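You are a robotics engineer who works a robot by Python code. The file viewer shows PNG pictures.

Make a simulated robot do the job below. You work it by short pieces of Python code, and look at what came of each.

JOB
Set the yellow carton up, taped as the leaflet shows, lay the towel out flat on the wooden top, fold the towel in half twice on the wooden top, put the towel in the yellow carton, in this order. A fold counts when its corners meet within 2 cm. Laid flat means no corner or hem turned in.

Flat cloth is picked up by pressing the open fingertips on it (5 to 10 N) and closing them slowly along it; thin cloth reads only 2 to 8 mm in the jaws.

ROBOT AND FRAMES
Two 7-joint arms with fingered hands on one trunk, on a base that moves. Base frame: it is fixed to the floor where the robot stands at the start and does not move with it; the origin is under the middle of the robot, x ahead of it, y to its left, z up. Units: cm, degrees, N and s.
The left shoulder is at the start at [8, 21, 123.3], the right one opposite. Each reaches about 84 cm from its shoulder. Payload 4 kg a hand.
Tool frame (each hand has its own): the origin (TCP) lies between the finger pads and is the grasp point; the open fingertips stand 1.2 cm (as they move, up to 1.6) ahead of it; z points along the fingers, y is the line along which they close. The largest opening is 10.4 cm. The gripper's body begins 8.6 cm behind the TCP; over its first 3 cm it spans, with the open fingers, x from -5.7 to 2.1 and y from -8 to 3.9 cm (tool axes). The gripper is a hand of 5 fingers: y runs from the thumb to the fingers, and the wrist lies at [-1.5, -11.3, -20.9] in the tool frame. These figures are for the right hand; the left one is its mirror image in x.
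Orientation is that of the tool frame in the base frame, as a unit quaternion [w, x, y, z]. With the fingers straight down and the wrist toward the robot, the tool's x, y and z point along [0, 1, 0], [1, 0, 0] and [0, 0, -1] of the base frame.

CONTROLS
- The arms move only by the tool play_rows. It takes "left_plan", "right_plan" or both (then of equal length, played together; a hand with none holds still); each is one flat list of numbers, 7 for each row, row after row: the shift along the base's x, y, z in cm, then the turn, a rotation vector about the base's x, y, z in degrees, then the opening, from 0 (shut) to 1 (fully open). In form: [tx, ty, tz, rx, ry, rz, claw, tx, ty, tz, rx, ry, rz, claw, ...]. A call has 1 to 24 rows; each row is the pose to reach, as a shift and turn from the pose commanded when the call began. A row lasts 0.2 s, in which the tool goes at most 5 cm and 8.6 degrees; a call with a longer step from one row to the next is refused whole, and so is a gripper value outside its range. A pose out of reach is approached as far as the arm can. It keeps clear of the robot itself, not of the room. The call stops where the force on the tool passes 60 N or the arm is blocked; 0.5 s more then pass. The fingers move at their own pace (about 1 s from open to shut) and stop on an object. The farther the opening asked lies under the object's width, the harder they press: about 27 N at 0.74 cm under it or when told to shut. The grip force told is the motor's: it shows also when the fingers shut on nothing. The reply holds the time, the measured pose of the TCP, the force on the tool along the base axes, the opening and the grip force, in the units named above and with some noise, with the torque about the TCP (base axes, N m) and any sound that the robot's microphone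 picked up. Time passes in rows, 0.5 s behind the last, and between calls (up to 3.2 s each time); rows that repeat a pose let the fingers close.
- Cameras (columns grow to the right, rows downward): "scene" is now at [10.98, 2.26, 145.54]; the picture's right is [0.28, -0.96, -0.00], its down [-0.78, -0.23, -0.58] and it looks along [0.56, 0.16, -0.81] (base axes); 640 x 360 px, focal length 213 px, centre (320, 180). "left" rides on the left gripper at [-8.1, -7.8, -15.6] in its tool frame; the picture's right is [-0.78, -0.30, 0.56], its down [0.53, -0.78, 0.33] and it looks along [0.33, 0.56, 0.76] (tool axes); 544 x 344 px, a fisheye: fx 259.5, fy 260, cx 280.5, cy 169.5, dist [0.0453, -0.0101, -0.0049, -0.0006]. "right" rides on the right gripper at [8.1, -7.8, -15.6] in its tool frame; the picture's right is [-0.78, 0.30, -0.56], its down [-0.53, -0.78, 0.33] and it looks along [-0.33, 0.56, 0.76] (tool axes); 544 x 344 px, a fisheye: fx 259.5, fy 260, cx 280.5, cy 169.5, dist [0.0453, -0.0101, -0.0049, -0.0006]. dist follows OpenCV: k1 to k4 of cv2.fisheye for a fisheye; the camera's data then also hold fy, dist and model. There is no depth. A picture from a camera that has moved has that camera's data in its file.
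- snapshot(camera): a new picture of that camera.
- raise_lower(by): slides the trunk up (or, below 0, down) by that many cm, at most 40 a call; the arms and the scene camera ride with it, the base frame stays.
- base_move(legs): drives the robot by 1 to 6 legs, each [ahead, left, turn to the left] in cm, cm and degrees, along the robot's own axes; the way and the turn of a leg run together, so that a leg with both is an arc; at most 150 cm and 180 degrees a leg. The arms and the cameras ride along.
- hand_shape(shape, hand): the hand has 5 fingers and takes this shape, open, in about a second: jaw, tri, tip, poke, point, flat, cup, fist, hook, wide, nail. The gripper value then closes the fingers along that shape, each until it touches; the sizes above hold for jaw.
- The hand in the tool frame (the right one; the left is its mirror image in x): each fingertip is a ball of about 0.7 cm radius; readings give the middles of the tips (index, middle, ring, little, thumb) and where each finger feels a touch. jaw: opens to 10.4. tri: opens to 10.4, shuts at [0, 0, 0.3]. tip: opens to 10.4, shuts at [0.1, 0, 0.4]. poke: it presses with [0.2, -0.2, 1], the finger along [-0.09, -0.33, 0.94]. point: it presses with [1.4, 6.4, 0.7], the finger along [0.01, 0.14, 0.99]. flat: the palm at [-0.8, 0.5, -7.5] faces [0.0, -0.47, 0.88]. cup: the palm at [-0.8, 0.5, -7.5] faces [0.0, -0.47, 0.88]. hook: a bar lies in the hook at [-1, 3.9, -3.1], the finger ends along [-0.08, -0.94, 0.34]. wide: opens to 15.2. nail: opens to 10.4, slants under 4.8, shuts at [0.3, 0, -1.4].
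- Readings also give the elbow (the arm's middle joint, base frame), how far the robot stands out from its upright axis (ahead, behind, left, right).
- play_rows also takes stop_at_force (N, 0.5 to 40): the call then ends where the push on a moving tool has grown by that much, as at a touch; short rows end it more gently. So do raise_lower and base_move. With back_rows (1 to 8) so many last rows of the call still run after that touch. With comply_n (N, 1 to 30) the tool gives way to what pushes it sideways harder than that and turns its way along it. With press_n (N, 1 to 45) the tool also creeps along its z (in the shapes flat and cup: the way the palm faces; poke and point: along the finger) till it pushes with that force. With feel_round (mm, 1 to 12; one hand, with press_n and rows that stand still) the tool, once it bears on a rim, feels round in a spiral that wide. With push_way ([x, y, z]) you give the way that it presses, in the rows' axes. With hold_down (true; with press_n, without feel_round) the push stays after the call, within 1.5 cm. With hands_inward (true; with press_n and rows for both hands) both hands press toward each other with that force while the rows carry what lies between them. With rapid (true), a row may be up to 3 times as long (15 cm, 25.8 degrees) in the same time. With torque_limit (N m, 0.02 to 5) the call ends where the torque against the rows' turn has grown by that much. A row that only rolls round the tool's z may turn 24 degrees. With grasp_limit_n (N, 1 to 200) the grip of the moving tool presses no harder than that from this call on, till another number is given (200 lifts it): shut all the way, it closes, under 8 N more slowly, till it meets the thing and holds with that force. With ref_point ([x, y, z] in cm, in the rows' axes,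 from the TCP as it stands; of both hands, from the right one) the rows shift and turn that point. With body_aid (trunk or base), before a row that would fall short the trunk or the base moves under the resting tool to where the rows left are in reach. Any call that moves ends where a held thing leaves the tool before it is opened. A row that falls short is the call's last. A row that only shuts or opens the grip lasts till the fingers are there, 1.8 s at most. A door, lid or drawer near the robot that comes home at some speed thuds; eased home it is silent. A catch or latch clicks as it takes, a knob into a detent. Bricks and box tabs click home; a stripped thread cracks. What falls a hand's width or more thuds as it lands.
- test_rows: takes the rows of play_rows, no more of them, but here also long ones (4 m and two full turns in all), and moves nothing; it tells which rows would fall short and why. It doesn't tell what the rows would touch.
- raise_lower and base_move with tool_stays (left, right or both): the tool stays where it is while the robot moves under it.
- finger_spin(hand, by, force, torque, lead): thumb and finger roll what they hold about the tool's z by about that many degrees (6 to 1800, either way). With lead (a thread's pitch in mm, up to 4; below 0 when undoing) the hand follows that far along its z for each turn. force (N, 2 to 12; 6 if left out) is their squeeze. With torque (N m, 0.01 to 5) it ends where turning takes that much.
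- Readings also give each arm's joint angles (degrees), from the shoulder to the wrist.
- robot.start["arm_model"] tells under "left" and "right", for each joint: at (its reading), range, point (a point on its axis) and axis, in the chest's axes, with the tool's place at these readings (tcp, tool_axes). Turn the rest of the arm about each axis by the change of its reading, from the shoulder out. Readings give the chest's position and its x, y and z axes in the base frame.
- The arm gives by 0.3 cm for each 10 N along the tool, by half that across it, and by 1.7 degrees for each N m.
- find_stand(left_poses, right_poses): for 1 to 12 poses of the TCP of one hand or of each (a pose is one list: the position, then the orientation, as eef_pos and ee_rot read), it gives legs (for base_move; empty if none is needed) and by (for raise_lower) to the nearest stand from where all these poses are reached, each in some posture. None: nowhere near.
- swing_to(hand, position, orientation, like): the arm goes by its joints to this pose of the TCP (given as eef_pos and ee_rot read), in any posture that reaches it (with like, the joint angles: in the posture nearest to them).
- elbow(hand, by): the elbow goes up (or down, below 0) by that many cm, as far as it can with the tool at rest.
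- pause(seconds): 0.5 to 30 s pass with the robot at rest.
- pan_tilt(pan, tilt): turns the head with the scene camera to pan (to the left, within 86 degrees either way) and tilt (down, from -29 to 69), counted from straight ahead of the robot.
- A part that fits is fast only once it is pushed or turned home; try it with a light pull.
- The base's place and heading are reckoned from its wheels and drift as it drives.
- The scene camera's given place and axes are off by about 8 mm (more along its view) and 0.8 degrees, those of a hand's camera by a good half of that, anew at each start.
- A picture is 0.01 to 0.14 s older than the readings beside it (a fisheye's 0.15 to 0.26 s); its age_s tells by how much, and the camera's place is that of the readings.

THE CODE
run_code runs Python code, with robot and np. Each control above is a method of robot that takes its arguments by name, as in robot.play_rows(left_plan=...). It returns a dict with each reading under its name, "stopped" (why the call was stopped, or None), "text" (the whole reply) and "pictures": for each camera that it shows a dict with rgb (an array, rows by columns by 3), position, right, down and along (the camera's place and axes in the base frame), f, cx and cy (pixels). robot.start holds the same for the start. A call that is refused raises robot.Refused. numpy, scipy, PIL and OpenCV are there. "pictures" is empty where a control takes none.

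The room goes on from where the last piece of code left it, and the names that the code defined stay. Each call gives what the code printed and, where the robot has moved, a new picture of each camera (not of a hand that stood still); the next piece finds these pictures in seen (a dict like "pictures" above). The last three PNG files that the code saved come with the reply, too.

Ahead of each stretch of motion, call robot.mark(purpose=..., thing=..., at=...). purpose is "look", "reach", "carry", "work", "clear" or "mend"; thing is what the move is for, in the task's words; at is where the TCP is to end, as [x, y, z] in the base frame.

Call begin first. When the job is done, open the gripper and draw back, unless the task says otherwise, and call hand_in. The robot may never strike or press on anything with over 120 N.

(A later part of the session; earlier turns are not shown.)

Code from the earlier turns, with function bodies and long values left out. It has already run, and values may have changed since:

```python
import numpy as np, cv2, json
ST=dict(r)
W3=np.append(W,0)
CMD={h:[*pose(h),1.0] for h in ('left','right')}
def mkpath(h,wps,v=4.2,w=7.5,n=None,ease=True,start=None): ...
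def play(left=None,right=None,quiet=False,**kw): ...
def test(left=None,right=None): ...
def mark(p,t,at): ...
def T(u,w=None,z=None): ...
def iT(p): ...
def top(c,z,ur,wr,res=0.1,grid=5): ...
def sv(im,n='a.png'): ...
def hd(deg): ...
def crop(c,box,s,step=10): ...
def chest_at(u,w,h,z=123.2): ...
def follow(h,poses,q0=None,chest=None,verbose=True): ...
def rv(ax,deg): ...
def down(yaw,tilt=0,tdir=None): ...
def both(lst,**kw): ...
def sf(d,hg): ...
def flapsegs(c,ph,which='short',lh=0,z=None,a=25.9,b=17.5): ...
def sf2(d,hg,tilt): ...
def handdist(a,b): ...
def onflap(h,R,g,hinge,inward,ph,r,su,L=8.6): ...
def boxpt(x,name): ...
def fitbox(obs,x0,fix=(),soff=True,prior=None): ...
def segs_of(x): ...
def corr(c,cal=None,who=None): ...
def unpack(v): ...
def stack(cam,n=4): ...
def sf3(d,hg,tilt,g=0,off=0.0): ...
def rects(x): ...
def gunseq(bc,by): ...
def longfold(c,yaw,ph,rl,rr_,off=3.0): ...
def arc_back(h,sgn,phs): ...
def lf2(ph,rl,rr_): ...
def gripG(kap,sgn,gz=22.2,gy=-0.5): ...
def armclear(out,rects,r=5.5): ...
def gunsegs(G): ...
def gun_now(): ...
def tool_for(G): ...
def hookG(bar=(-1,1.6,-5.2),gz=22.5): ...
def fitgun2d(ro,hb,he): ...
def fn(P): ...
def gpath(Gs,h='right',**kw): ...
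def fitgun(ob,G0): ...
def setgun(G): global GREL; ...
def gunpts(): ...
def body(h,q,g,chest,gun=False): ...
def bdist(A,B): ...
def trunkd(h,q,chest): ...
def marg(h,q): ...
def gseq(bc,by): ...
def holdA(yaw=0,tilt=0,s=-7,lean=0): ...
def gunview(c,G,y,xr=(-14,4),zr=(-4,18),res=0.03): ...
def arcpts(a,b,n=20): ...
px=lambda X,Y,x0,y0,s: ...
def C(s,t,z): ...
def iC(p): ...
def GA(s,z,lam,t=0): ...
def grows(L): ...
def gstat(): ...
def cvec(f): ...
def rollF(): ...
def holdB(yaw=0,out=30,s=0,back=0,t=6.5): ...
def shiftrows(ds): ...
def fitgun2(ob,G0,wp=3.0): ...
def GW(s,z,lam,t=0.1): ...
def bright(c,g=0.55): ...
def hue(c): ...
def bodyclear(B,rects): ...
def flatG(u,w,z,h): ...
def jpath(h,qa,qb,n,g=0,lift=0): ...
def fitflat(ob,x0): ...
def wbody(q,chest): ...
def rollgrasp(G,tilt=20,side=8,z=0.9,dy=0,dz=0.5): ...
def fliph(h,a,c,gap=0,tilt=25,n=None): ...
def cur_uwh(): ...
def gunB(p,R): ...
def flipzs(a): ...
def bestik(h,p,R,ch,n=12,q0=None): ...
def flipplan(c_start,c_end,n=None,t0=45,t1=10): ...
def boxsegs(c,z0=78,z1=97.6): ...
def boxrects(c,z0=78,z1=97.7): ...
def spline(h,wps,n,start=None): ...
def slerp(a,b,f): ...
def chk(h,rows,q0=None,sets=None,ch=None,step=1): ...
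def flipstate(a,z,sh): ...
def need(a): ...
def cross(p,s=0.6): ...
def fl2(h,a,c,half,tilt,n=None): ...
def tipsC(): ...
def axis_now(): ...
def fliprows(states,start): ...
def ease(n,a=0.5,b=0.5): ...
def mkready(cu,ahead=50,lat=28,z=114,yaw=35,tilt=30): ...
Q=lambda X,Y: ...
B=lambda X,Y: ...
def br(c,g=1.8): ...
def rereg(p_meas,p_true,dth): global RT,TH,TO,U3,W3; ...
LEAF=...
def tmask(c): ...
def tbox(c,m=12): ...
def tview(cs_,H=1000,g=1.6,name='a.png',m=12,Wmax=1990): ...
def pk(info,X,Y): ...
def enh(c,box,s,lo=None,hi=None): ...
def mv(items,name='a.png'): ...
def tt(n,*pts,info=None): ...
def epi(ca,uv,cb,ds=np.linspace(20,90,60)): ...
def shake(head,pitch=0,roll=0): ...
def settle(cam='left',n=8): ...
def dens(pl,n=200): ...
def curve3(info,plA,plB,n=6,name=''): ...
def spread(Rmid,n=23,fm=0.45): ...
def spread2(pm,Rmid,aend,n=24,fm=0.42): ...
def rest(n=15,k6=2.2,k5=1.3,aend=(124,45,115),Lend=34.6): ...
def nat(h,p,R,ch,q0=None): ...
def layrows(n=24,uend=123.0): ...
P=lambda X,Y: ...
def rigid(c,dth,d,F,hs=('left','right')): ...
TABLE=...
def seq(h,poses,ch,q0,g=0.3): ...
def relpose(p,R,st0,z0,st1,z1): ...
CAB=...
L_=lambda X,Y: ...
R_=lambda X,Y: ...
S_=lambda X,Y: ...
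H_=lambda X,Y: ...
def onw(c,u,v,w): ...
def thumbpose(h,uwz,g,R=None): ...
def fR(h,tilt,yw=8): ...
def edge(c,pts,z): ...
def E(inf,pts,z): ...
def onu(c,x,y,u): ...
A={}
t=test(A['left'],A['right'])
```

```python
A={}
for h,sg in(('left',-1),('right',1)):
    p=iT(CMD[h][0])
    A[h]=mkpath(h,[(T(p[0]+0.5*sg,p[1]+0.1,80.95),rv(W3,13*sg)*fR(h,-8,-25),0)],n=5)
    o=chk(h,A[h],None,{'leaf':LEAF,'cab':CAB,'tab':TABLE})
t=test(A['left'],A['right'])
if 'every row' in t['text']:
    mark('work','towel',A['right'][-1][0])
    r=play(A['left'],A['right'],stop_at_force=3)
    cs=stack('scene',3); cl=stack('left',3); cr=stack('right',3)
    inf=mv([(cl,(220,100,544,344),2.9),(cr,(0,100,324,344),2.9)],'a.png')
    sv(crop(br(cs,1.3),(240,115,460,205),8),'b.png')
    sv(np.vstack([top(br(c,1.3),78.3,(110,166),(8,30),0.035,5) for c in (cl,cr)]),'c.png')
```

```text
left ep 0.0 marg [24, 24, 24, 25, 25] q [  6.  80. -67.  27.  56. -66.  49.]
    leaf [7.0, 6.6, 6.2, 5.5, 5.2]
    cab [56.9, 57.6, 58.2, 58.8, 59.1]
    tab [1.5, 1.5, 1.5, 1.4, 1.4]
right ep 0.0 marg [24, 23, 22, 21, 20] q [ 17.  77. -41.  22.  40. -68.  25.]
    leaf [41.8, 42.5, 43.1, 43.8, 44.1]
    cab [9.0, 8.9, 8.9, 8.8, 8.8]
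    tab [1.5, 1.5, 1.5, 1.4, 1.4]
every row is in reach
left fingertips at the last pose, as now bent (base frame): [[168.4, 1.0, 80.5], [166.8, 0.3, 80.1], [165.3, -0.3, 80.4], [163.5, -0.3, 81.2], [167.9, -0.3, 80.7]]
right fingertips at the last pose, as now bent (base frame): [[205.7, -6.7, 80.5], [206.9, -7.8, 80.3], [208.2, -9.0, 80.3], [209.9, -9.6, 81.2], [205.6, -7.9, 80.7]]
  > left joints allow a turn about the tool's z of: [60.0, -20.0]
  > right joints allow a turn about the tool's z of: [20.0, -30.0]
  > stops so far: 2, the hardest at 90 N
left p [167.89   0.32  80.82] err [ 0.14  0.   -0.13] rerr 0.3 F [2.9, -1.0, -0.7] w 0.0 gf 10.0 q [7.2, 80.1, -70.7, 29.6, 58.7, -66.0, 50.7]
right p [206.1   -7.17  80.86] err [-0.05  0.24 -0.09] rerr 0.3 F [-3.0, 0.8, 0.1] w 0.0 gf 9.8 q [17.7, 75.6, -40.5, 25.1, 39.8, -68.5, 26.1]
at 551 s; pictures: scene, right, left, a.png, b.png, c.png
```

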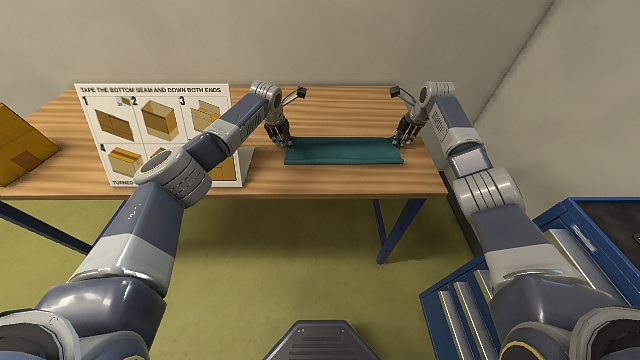

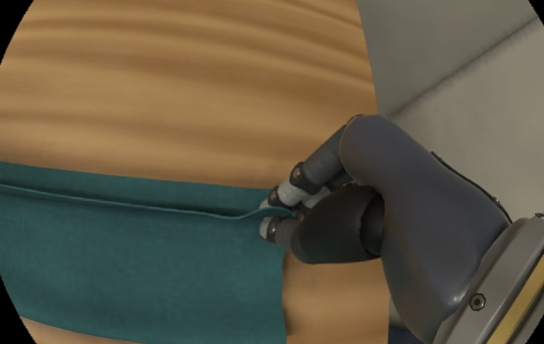

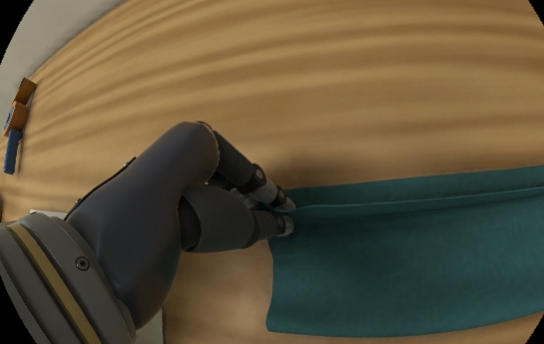

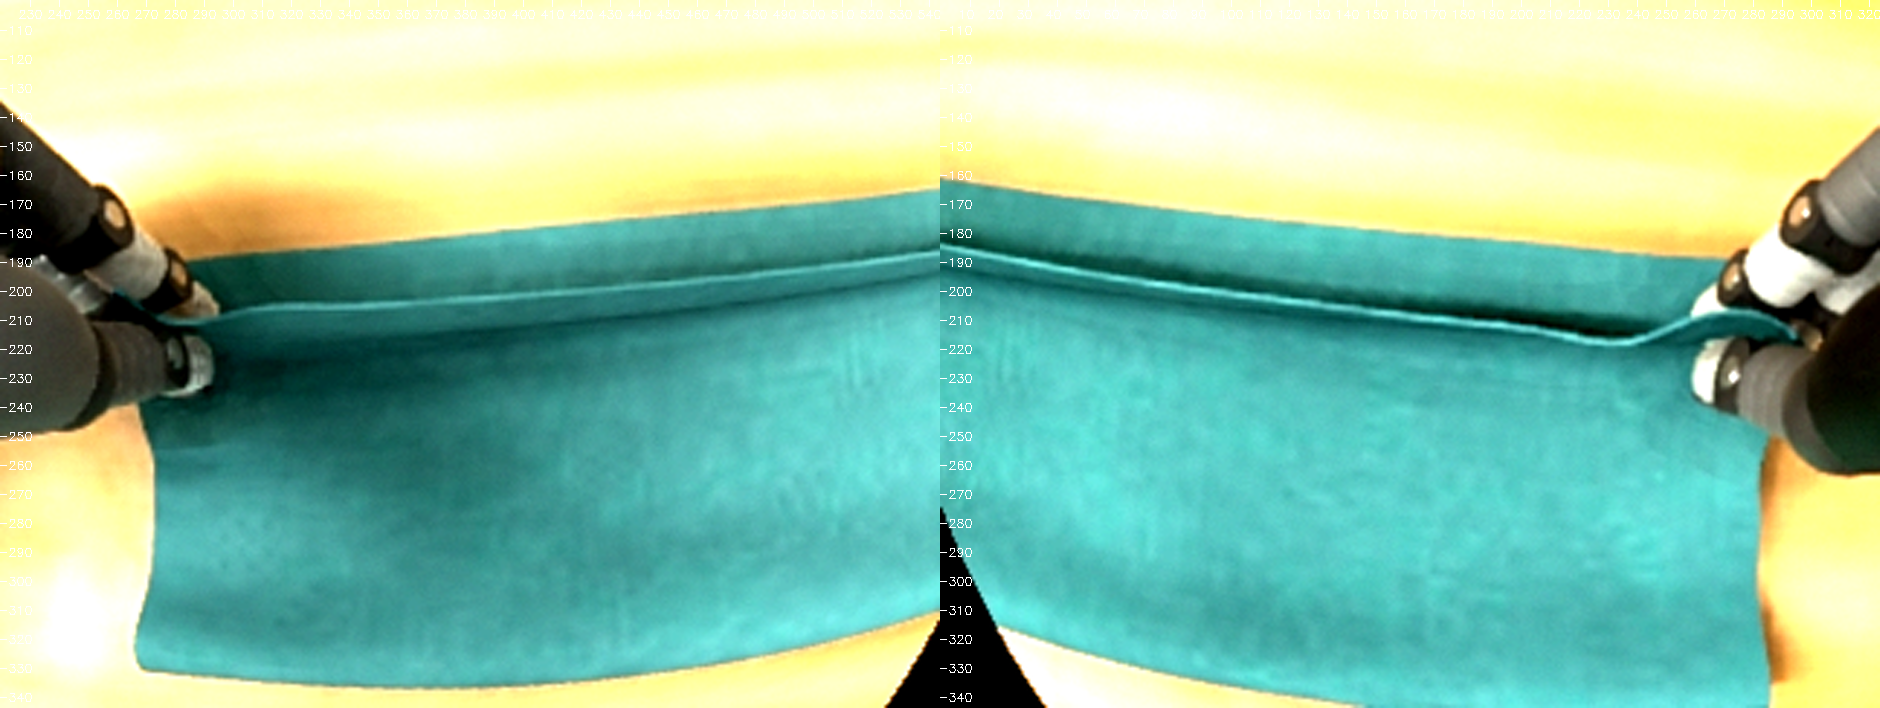

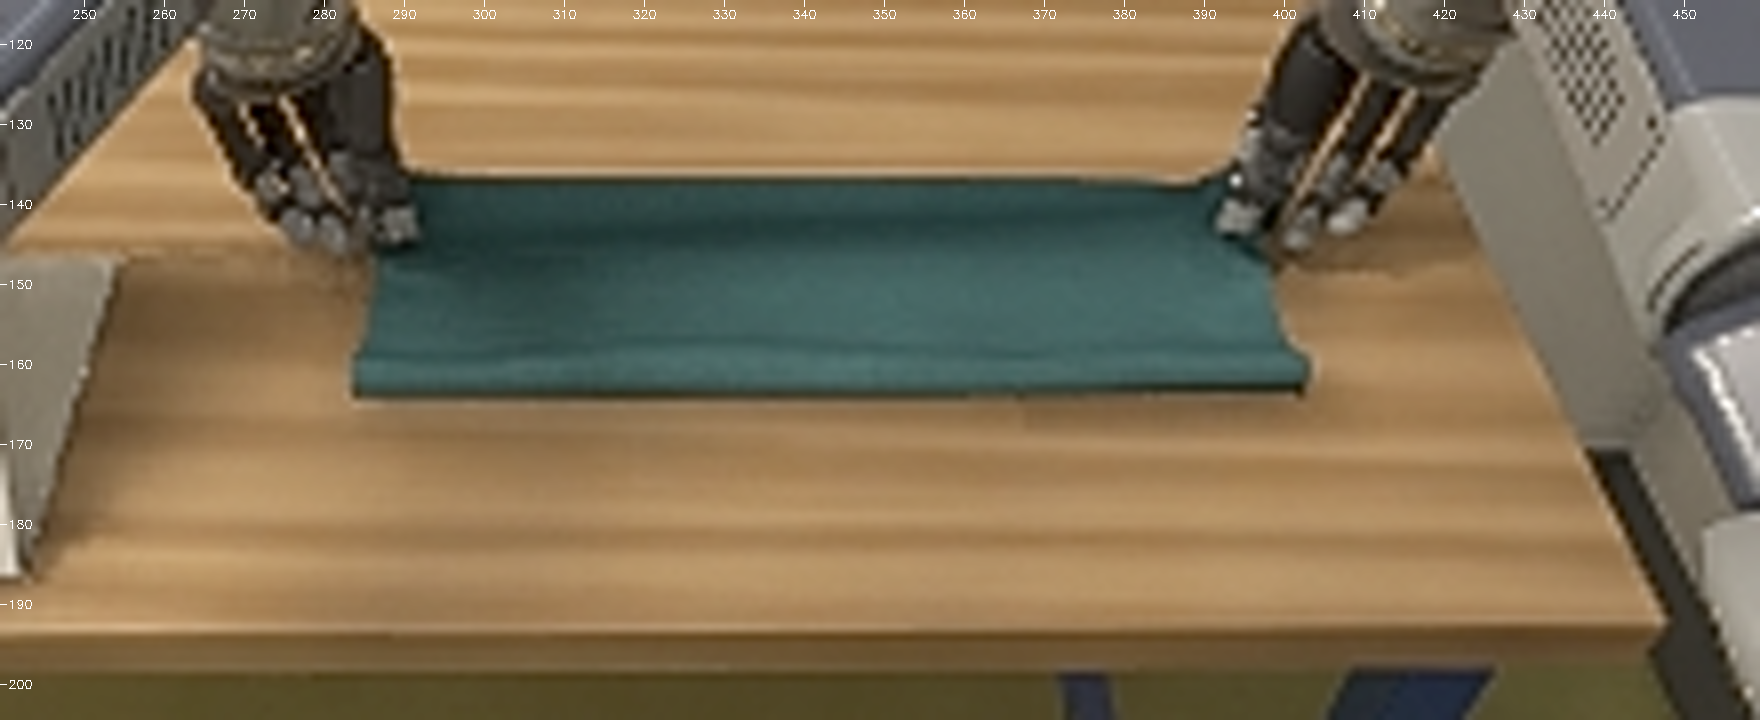

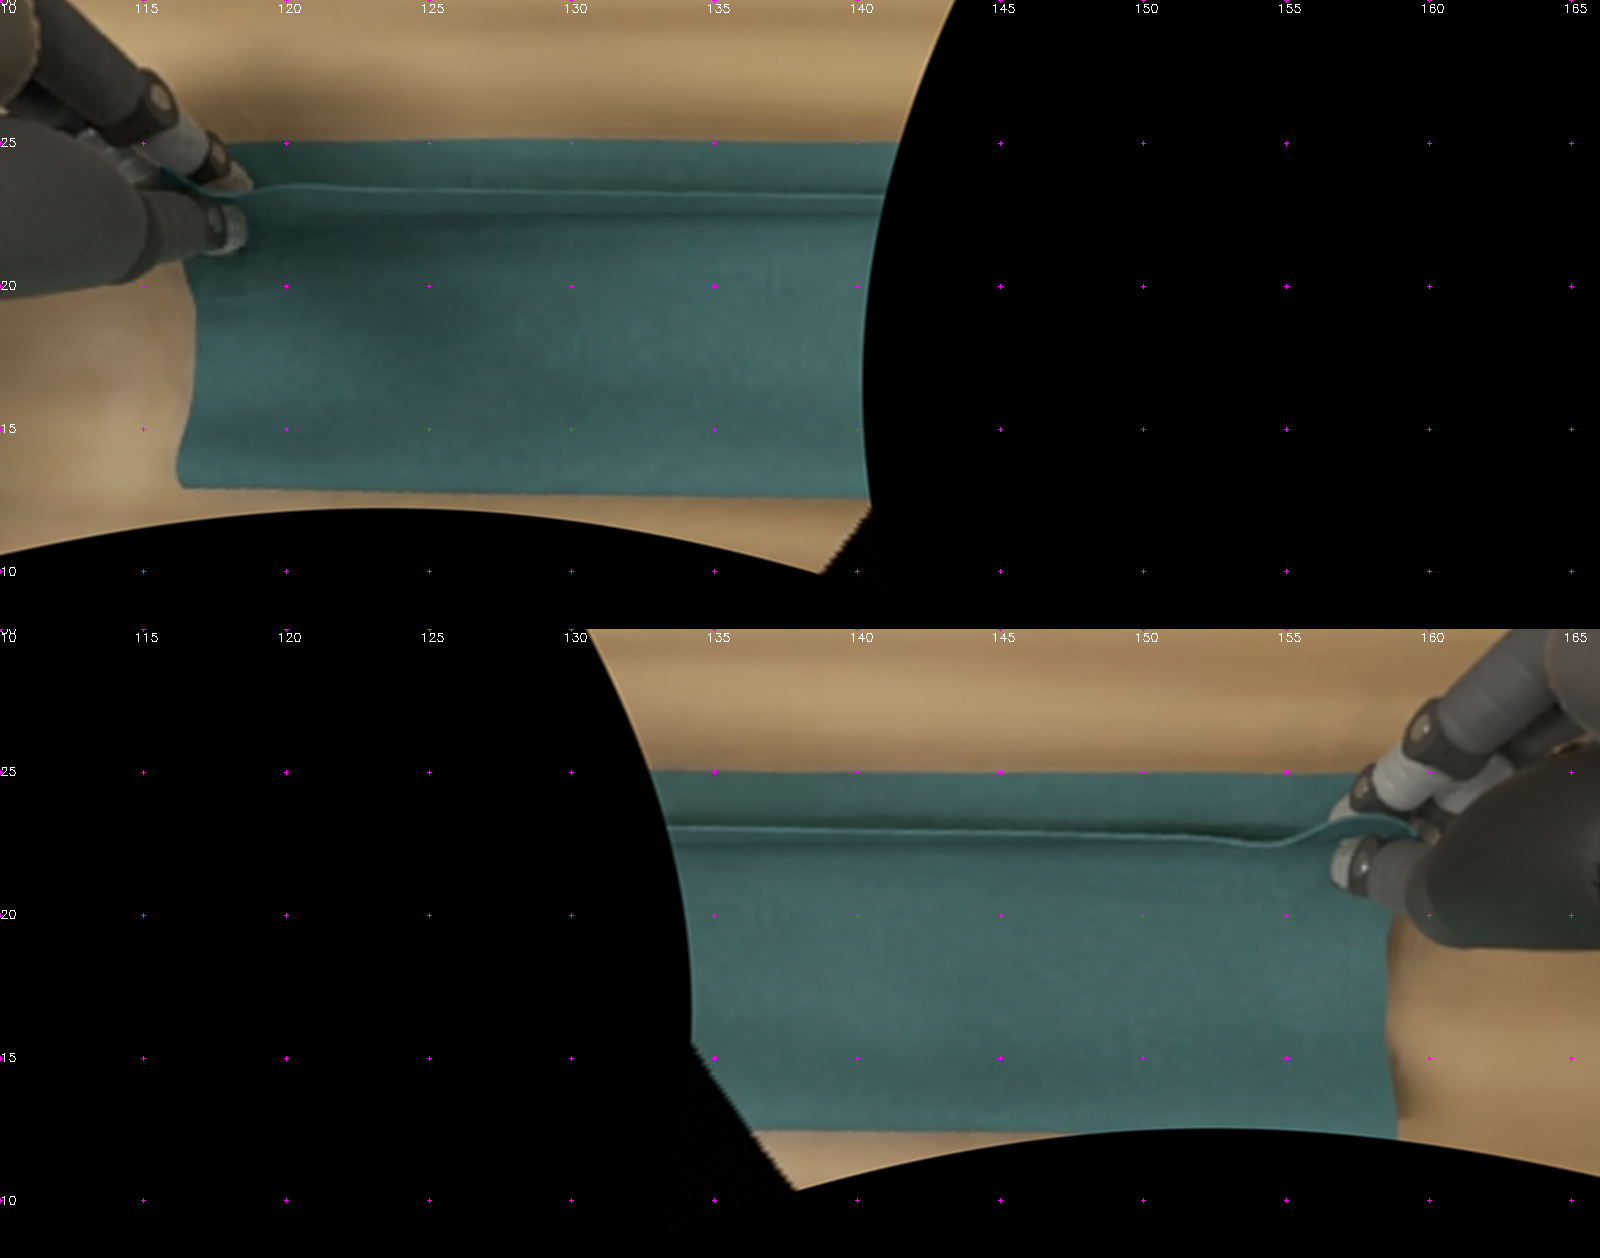

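```python
A={}
for h,sg in(('left',-1),('right',1)):
    p=iT(CMD[h][0]); R=CMD[h][1]
    A[h]=[(T(p[0]-0.1*sg,p[1]+0.2,p[2]),R,0.15),(T(p[0]-0.1*sg,p[1]+0.5,p[2]+0.1),R,0.35),(T(p[0],p[1]+0.7,p[2]+0.3),R,0.55),(T(p[0],p[1]+0.8,p[2]+0.8),R,0.7),(T(p[0],p[1]+0.8,p[2]+1.8),R,0.72)]
    A[h]+=spline(h,[(T(p[0],p[1]+0.3,85),rv(W3,9*sg)*fR(h,-4,-18),0.72),(T(p[0]-1*sg,p[1]-2.5,88),fR(h,3,-3),0.6)],6,start=A[h][-1])
    o=chk(h,A[h],None,{'leaf':LEAF,'cab':CAB,'tab':TABLE})
t=test(A['left'],A['right'])
if 'every row' in t['text']:
    mark('clear','towel',A['right'][-1][0])
    r=play(A['left'],A['right'])
    cs=stack('scene',3); cl=stack('left',3); cr=stack('right',3)
    inf=mv([(cl,(220,20,544,344),2.9),(cr,(0,20,324,344),2.9)],'a.png')
    sv(crop(br(cs,1.3),(240,115,460,205),8),'b.png')
    sv(np.vstack([top(br(c,1.3),78.5,(110,166),(8,30),0.035,5) for c in (cl,cr)]),'c.png')
```

```text
left max step 1.4 6.1
left ep 0.0 marg [23, 21, 20, 20, 20, 25, 33, 40, 42, 42, 42] q [ 16.  82. -74.  56.  47. -69.  44.]
    leaf [5.3, 5.2, 5.1, 5.2, 5.3, 5.9, 6.6, 7.2, 7.8, 8.4, 8.7]
    cab [59.1, 59.3, 59.5, 59.6, 59.6, 58.7, 57.1, 55.3, 53.5, 52.1, 51.4]
    tab [1.2, 1.0, 1.0, 1.3, 2.3, 3.4, 5.1, 6.6, 7.8, 8.4, 8.6]
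right max step 1.4 6.1
right ep 0.0 marg [19, 17, 15, 15, 15, 22, 31, 39, 43, 43, 43] q [ 28.  70. -47.  58.  36. -72.  16.]
    leaf [44.0, 44.0, 44.1, 44.2, 44.2, 43.6, 42.6, 41.8, 41.0, 40.6, 40.4]
    cab [9.1, 9.5, 9.8, 9.9, 9.9, 8.9, 7.4, 6.1, 5.1, 4.3, 3.9]
    tab [1.2, 1.0, 1.0, 1.3, 2.3, 3.4, 5.1, 6.6, 7.8, 8.4, 8.6]
every row is in reach
left fingertips at the last pose, as now bent (base frame): [[169.0, -1.8, 87.6], [167.3, -1.8, 87.5], [165.6, -2.0, 88.0], [164.2, -1.6, 89.2], [168.1, -2.8, 87.6]]
right fingertips at the last pose, as now bent (base frame): [[204.1, -9.0, 87.5], [205.7, -9.6, 87.6], [207.3, -10.2, 87.9], [208.8, -10.5, 89.2], [204.4, -10.2, 87.6]]
  > left joints allow a turn about the tool's z of: [70.0, -60.0]
  > right joints allow a turn about the tool's z of: [80.0, -60.0]
  > stops so far: 2, the hardest at 90 N
left p [168.31  -2.33  87.96] err [ 0.08  0.   -0.04] rerr 0.2 F [-0.3, 0.1, 0.7] w 6.21 gf 0.2 q [16.7, 84.0, -77.6, 57.4, 50.2, -67.8, 46.2]
right p [204.74  -9.67  87.91] err [ 0.07 -0.01 -0.09] rerr 0.3 F [-0.1, -0.7, 0.1] w 6.16 gf 0.1 q [28.8, 70.2, -48.1, 58.4, 37.4, -72.6, 16.4]
at 554 s; pictures: scene, right, left, a.png, b.png, c.png
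```

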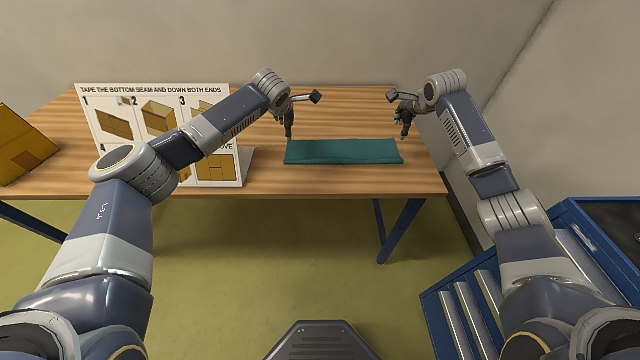

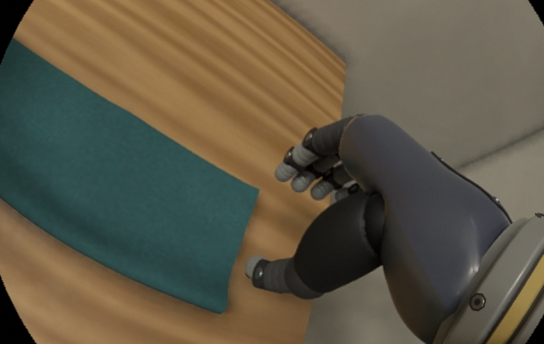

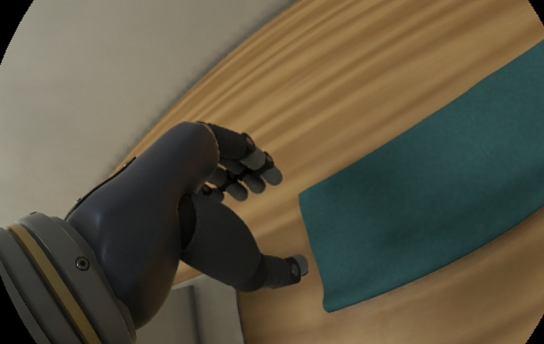

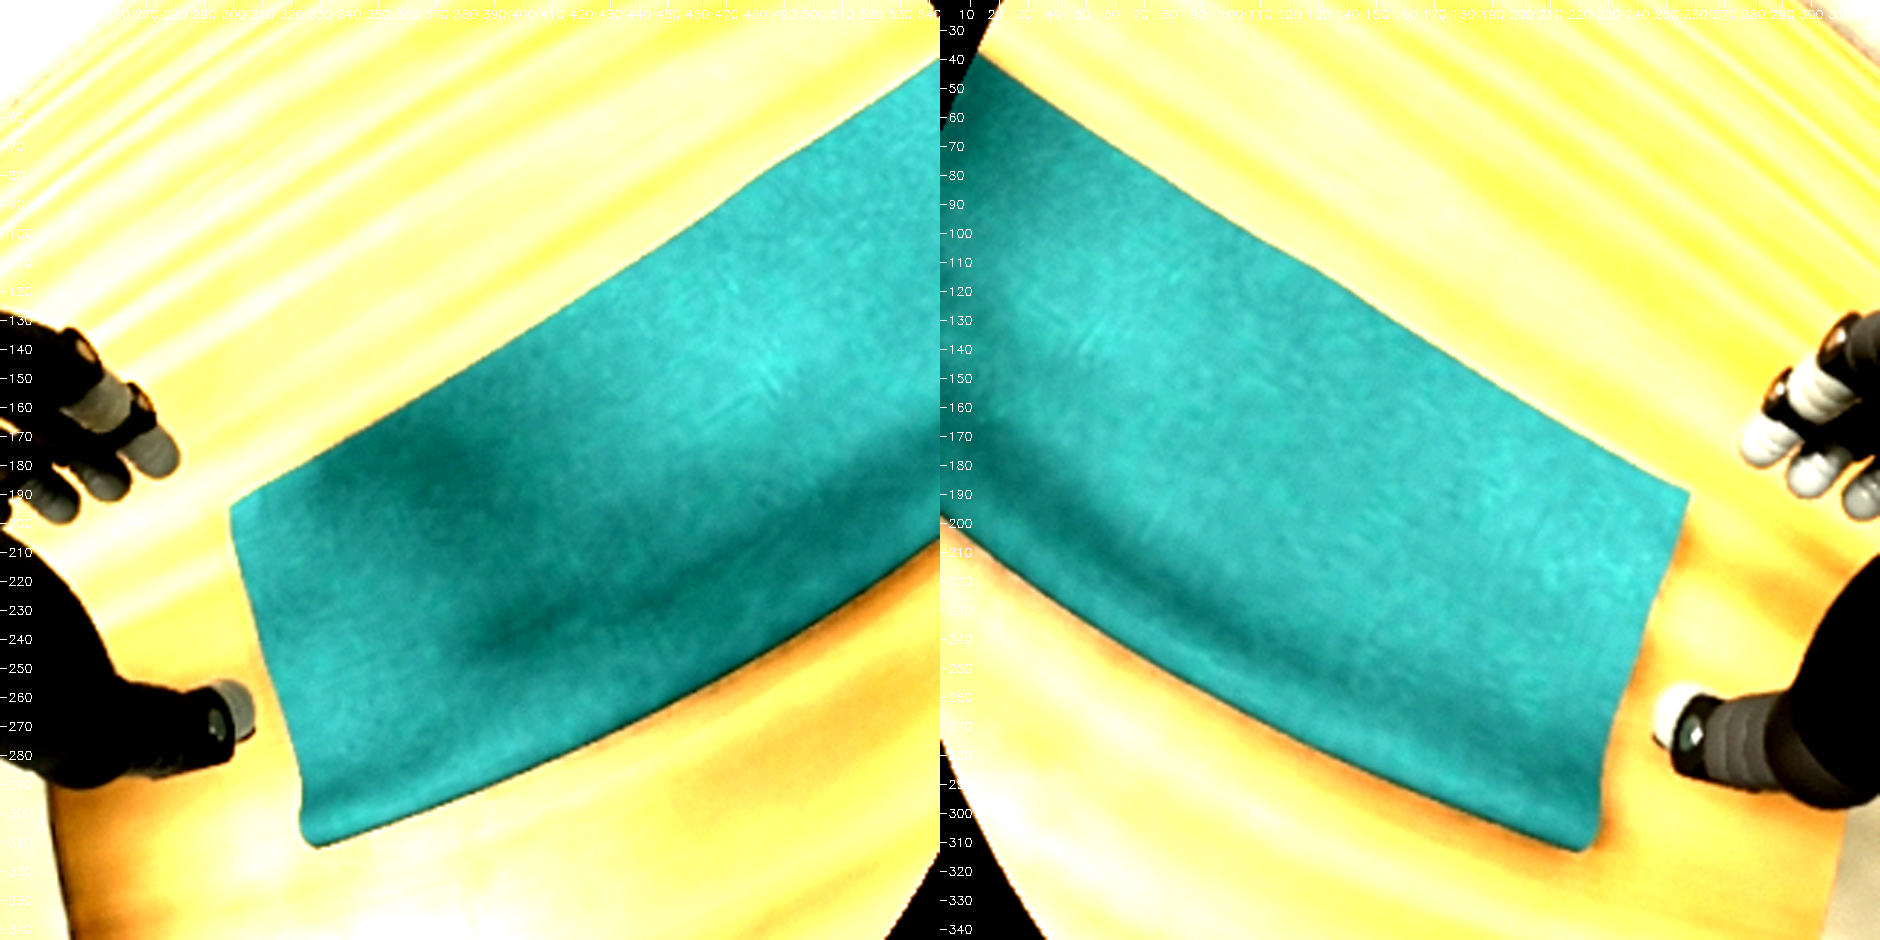

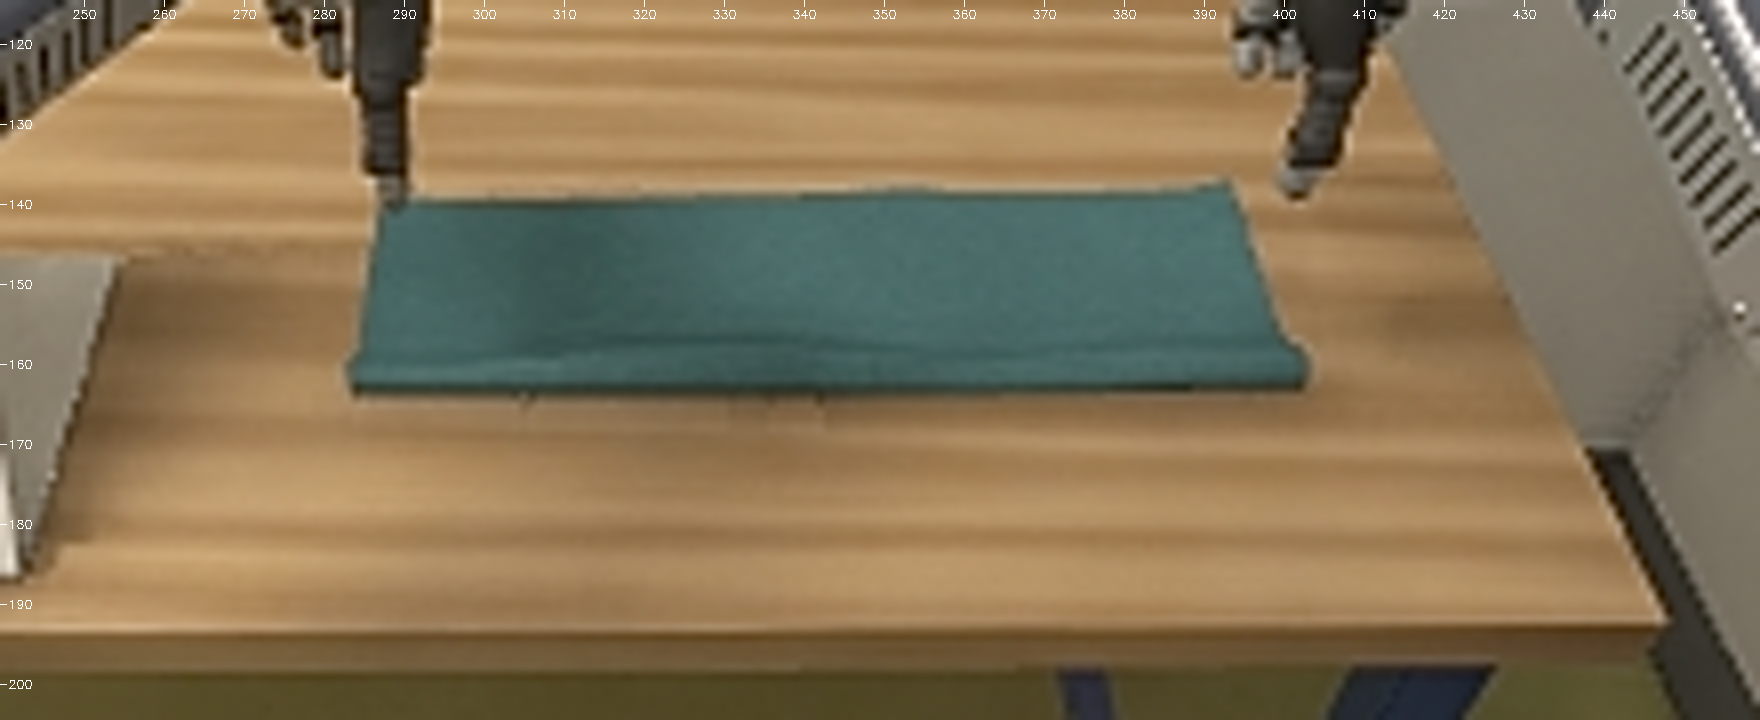

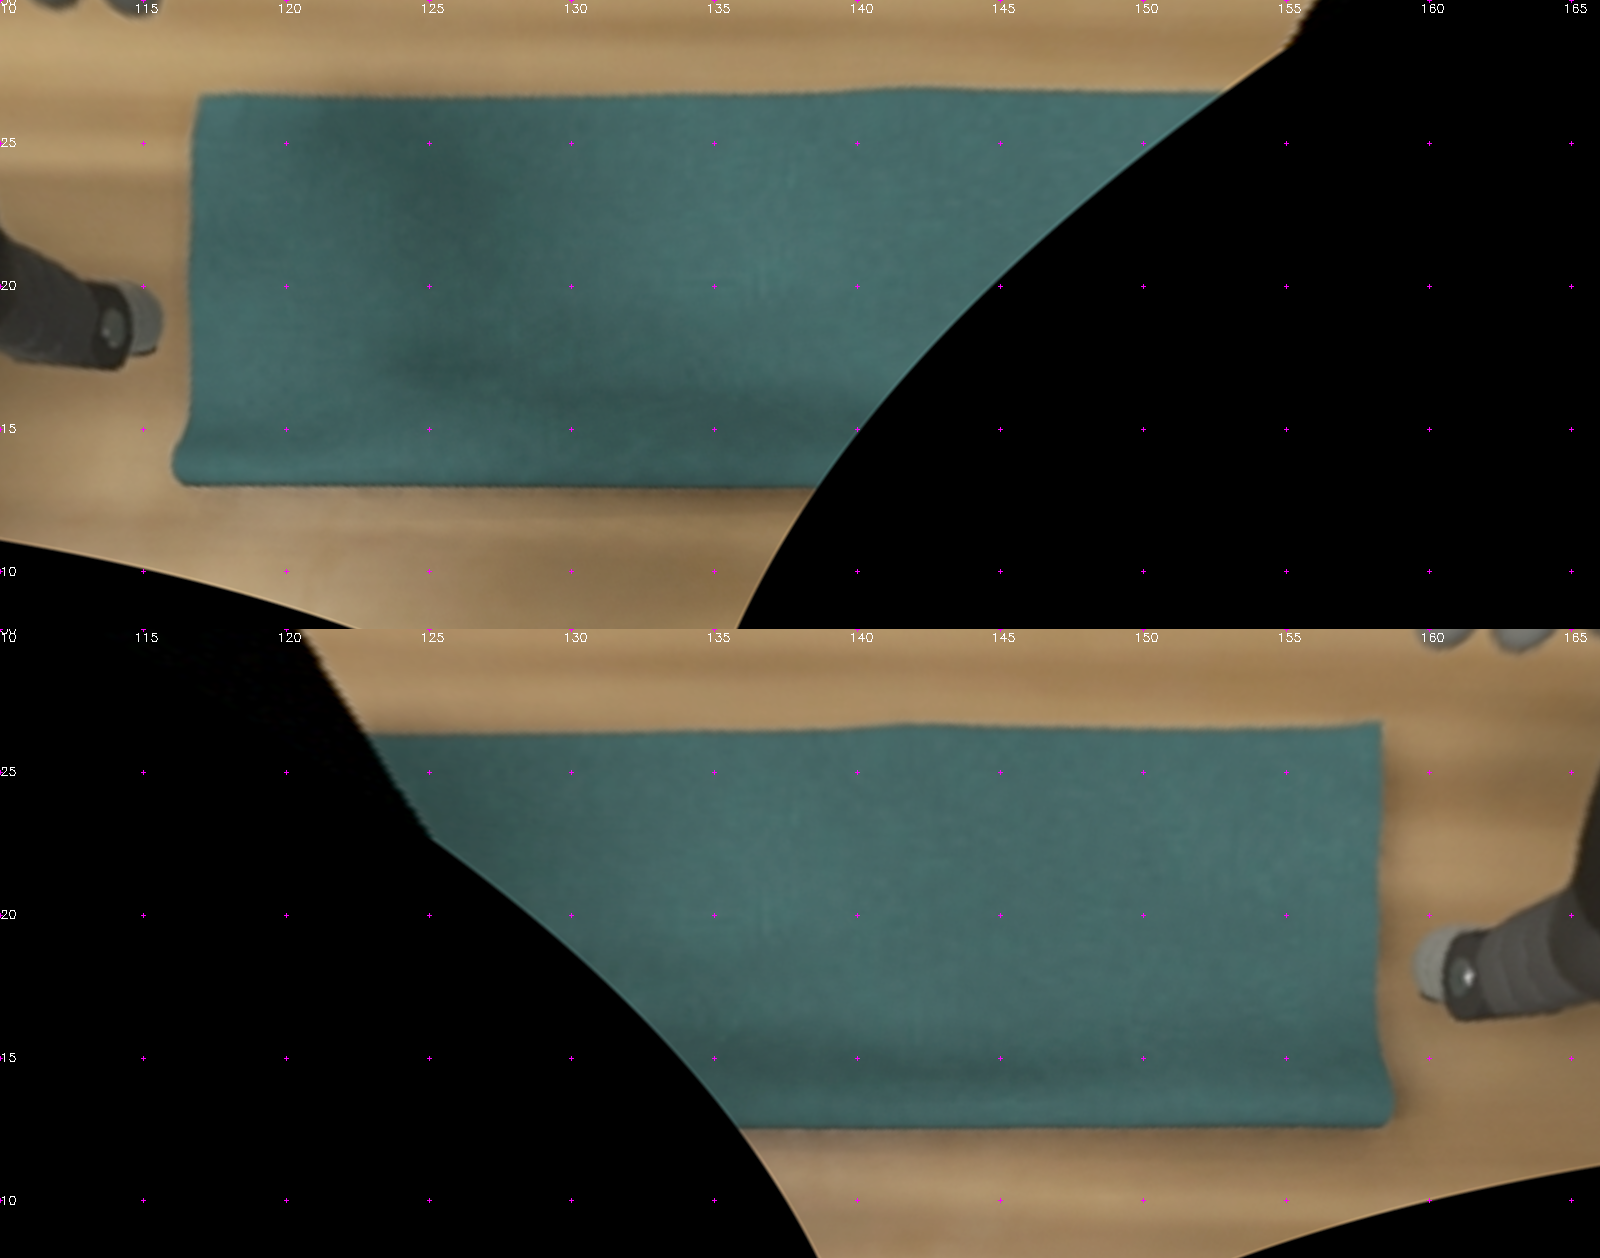

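```python
cs=stack('scene',6); cl=stack('left',6); cr=stack('right',6)
inf=mv([(cl,(280,175,340,235),10),(cr,(225,170,285,230),10),(cs,(375,125,410,160),17)],'a.png')
print(iT(cl['position']),iT(cr['position']),iT(cs['position']))
```

```text
[128.04  11.91 102.97] [148.2   12.03 102.54] [129.83 -39.26 131.58]
at 554 s; pictures: a.png
```

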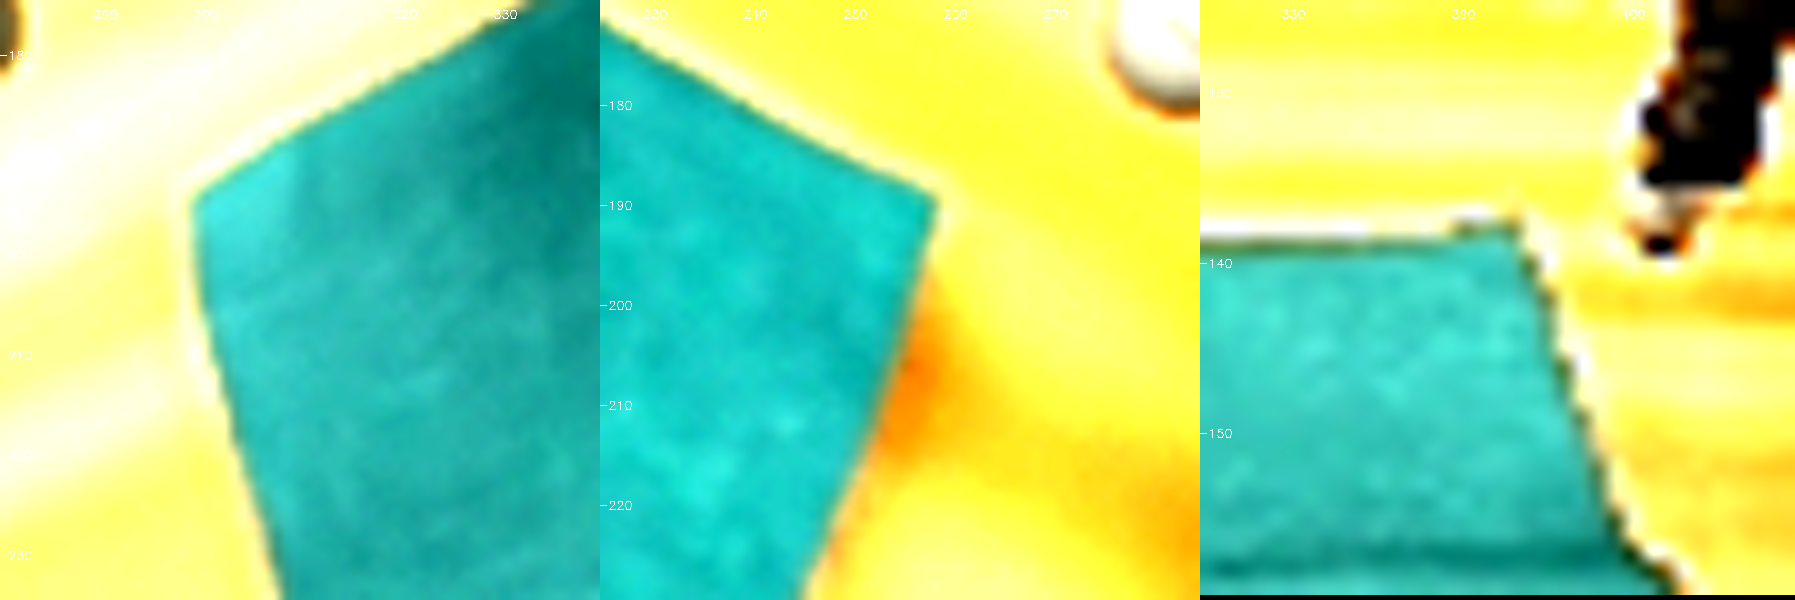

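```python
def rotplan(sgn,hl,hr,d=12,n=7):
    out={}
    for h,sg,h0 in(('left',-1,hl),('right',1,hr)):
        rows=[]
        for f in np.linspace(0,1,n):
            c=np.array([137.7-0.7*f,19.5-1.0*f+3*np.sin(np.pi*f)*f,79.6]); th=90*f*sgn
            rows.append((T(c+hd(th)*d*sg),down(h0+th),0.5))
        out[h]=rows
    return out
def evalplan(P,st,z):
    ch=chest_at(*st,z=z); O={}; res={}
    for h in P:
        q,ep,pt=nat(h,P[h][0][0],P[h][0][1],ch,ST[h+'_joint angles'])
        O[h]=follow(h,[r_[:2] for r_ in P[h]],q,ch,verbose=False)
    B={h:[body(h,x[0],r_[2],ch) for x,r_ in zip(O[h],P[h])] for h in P}
    s=''
    for h in P: s+=' %s ep %.1f marg %d q6min %d'%(h[0],max(x[1] for x in O[h]),min(marg(h,x[0]) for x in O[h]),min(abs(x[0][5]) for x in O[h]))
    if 'left' in P: s+=' leaf %.1f'%min(bodyclear(b,LEAF) for b in B['left'])
    if 'right' in P: s+=' cab %.1f'%min(bodyclear(b,CAB) for b in B['right'])
    if len(P)==2: s+=' arms %.1f'%min((np.linalg.norm(a[:,None,:3]-b[None,:,:3],axis=2)-a[:,None,3]-b[None,:,3]).min() for a,b in zip(B['left'],B['right']))
    return s,O
for sgn,hl,hr in((1,45,45),(1,35,60),(-1,135,135),(-1,120,145)):
    for st,z in(((129.5,-45,0),108),((131,-42,0),120),((134,-40,0),126)):
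        print(sgn,hl,hr,st,z,evalplan(rotplan(sgn,hl,hr),st,z)[0])
```

```text
1 45 45 (129.5, -45, 0) 108  l ep 0.0 marg 6 q6min 55 r ep 0.7 marg 0 q6min 50 leaf 4.7 cab 9.1 arms -5.9
1 45 45 (131, -42, 0) 120  l ep 0.0 marg 13 q6min 42 r ep 0.8 marg 0 q6min 39 leaf 5.2 cab 9.0 arms -2.5
1 45 45 (134, -40, 0) 126  l ep 0.0 marg 18 q6min 36 r ep 1.3 marg 0 q6min 31 leaf 5.7 cab 9.3 arms 0.2
1 35 60 (129.5, -45, 0) 108  l ep 0.0 marg 9 q6min 56 r ep 1.8 marg 0 q6min 53 leaf 3.4 cab 7.2 arms -3.4
1 35 60 (131, -42, 0) 120  l ep 0.0 marg 16 q6min 43 r ep 1.9 marg 0 q6min 41 leaf 3.8 cab 7.1 arms -0.6
1 35 60 (134, -40, 0) 126  l ep 0.0 marg 22 q6min 37 r ep 2.3 marg 0 q6min 33 leaf 4.4 cab 7.2 arms 2.1
-1 135 135 (129.5, -45, 0) 108  l ep 2.3 marg 0 q6min 42 r ep 0.0 marg 0 q6min 71 leaf 11.9 cab 2.7 arms -1.9
-1 135 135 (131, -42, 0) 120  l ep 2.2 marg 0 q6min 32 r ep 0.0 marg 13 q6min 58 leaf 12.4 cab 3.6 arms 0.7
-1 135 135 (134, -40, 0) 126  l ep 2.0 marg 0 q6min 27 r ep 0.0 marg 19 q6min 50 leaf 12.9 cab 3.2 arms 1.2
-1 120 145 (129.5, -45, 0) 108  l ep 3.2 marg 0 q6min 44 r ep 0.0 marg 3 q6min 72 leaf 9.8 cab 2.7 arms -0.4
-1 120 145 (131, -42, 0) 120  l ep 3.1 marg 0 q6min 34 r ep 0.0 marg 18 q6min 60 leaf 10.1 cab 3.3 arms 2.1
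-1 120 145 (134, -40, 0) 126  l ep 3.0 marg 0 q6min 29 r ep 0.0 marg 25 q6min 52 leaf 10.7 cab 3.0 arms 3.4
at 554 s; pictures: none, as the robot has not moved
```

```python
A={}
for h,u in(('left',126.5),('right',149.0)):
    R=fR(h,0,10)
    A[h]=spline(h,[(T(u+(-1.5 if h=='left' else 1.5),20.3,83.5),R,0.5),(T(u,20.4,80.1),R,0.48)],8)
    o=chk(h,A[h],None,{'leaf':LEAF,'cab':CAB,'tab':TABLE})
print('arms',bdist(body('left',follow('left',[A['left'][-1][:2]],verbose=False)[0][0],0.5,None),body('right',follow('right',[A['right'][-1][:2]],verbose=False)[0][0],0.5,None)))
mark('reach','towel',A['right'][-1][0])
r=play(A['left'],A['right'])
def shots(n=3):
    global cs,cl,cr
    cs=stack('scene',n); cl=stack('left',n); cr=stack('right',n)
shots()
b4=(cs,cl,cr)
sv(np.vstack([top(br(c,1.3),78.5,(110,166),(8,30),0.035,5) for c in (cl,cr)]),'c.png')
```

```text
left max step 1.7 3.5
left ep 0.0 marg [41, 41, 42, 43, 42, 41, 39, 39] q [  5.  77. -74.  41.  52. -57.  30.]
    leaf [9.5, 10.8, 11.5, 11.4, 11.4, 11.6, 11.7, 11.7]
    cab [50.9, 50.0, 49.2, 48.5, 47.8, 47.2, 46.8, 46.6]
    tab [8.2, 7.4, 6.5, 5.5, 4.3, 2.8, 1.6, 0.9]
right max step 1.7 3.5
right ep 0.0 marg [43, 45, 46, 47, 48, 47, 47, 47] q [ 21.  66. -51.  49.  42. -63.   6.]
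    leaf [39.8, 38.8, 37.8, 37.0, 36.2, 35.4, 34.8, 34.6]
    cab [4.0, 4.6, 5.2, 5.8, 6.3, 6.8, 7.1, 7.2]
    tab [8.2, 7.4, 6.6, 5.5, 4.3, 2.8, 1.6, 0.9]
arms 3.655949626196959
  > left joints allow a turn about the tool's z of: [50.0, -50.0]
  > right joints allow a turn about the tool's z of: [80.0, -40.0]
  > stops so far: 2, the hardest at 90 N
left p [175.7   -2.76  79.89] err [ 0.27  0.13 -0.21] rerr 0.3 F [-0.1, -0.6, -0.7] w 5.04 gf 0.0 q [4.7, 77.6, -77.5, 41.2, 54.2, -55.8, 31.2]
right p [197.37  -7.37  80.14] err [-0.1   0.05  0.04] rerr 0.4 F [0.7, 0.4, 0.4] w 5.03 gf 0.1 q [20.5, 65.3, -48.7, 49.5, 41.0, -63.6, 5.1]
at 556 s; pictures: scene, right, left, c.png
```

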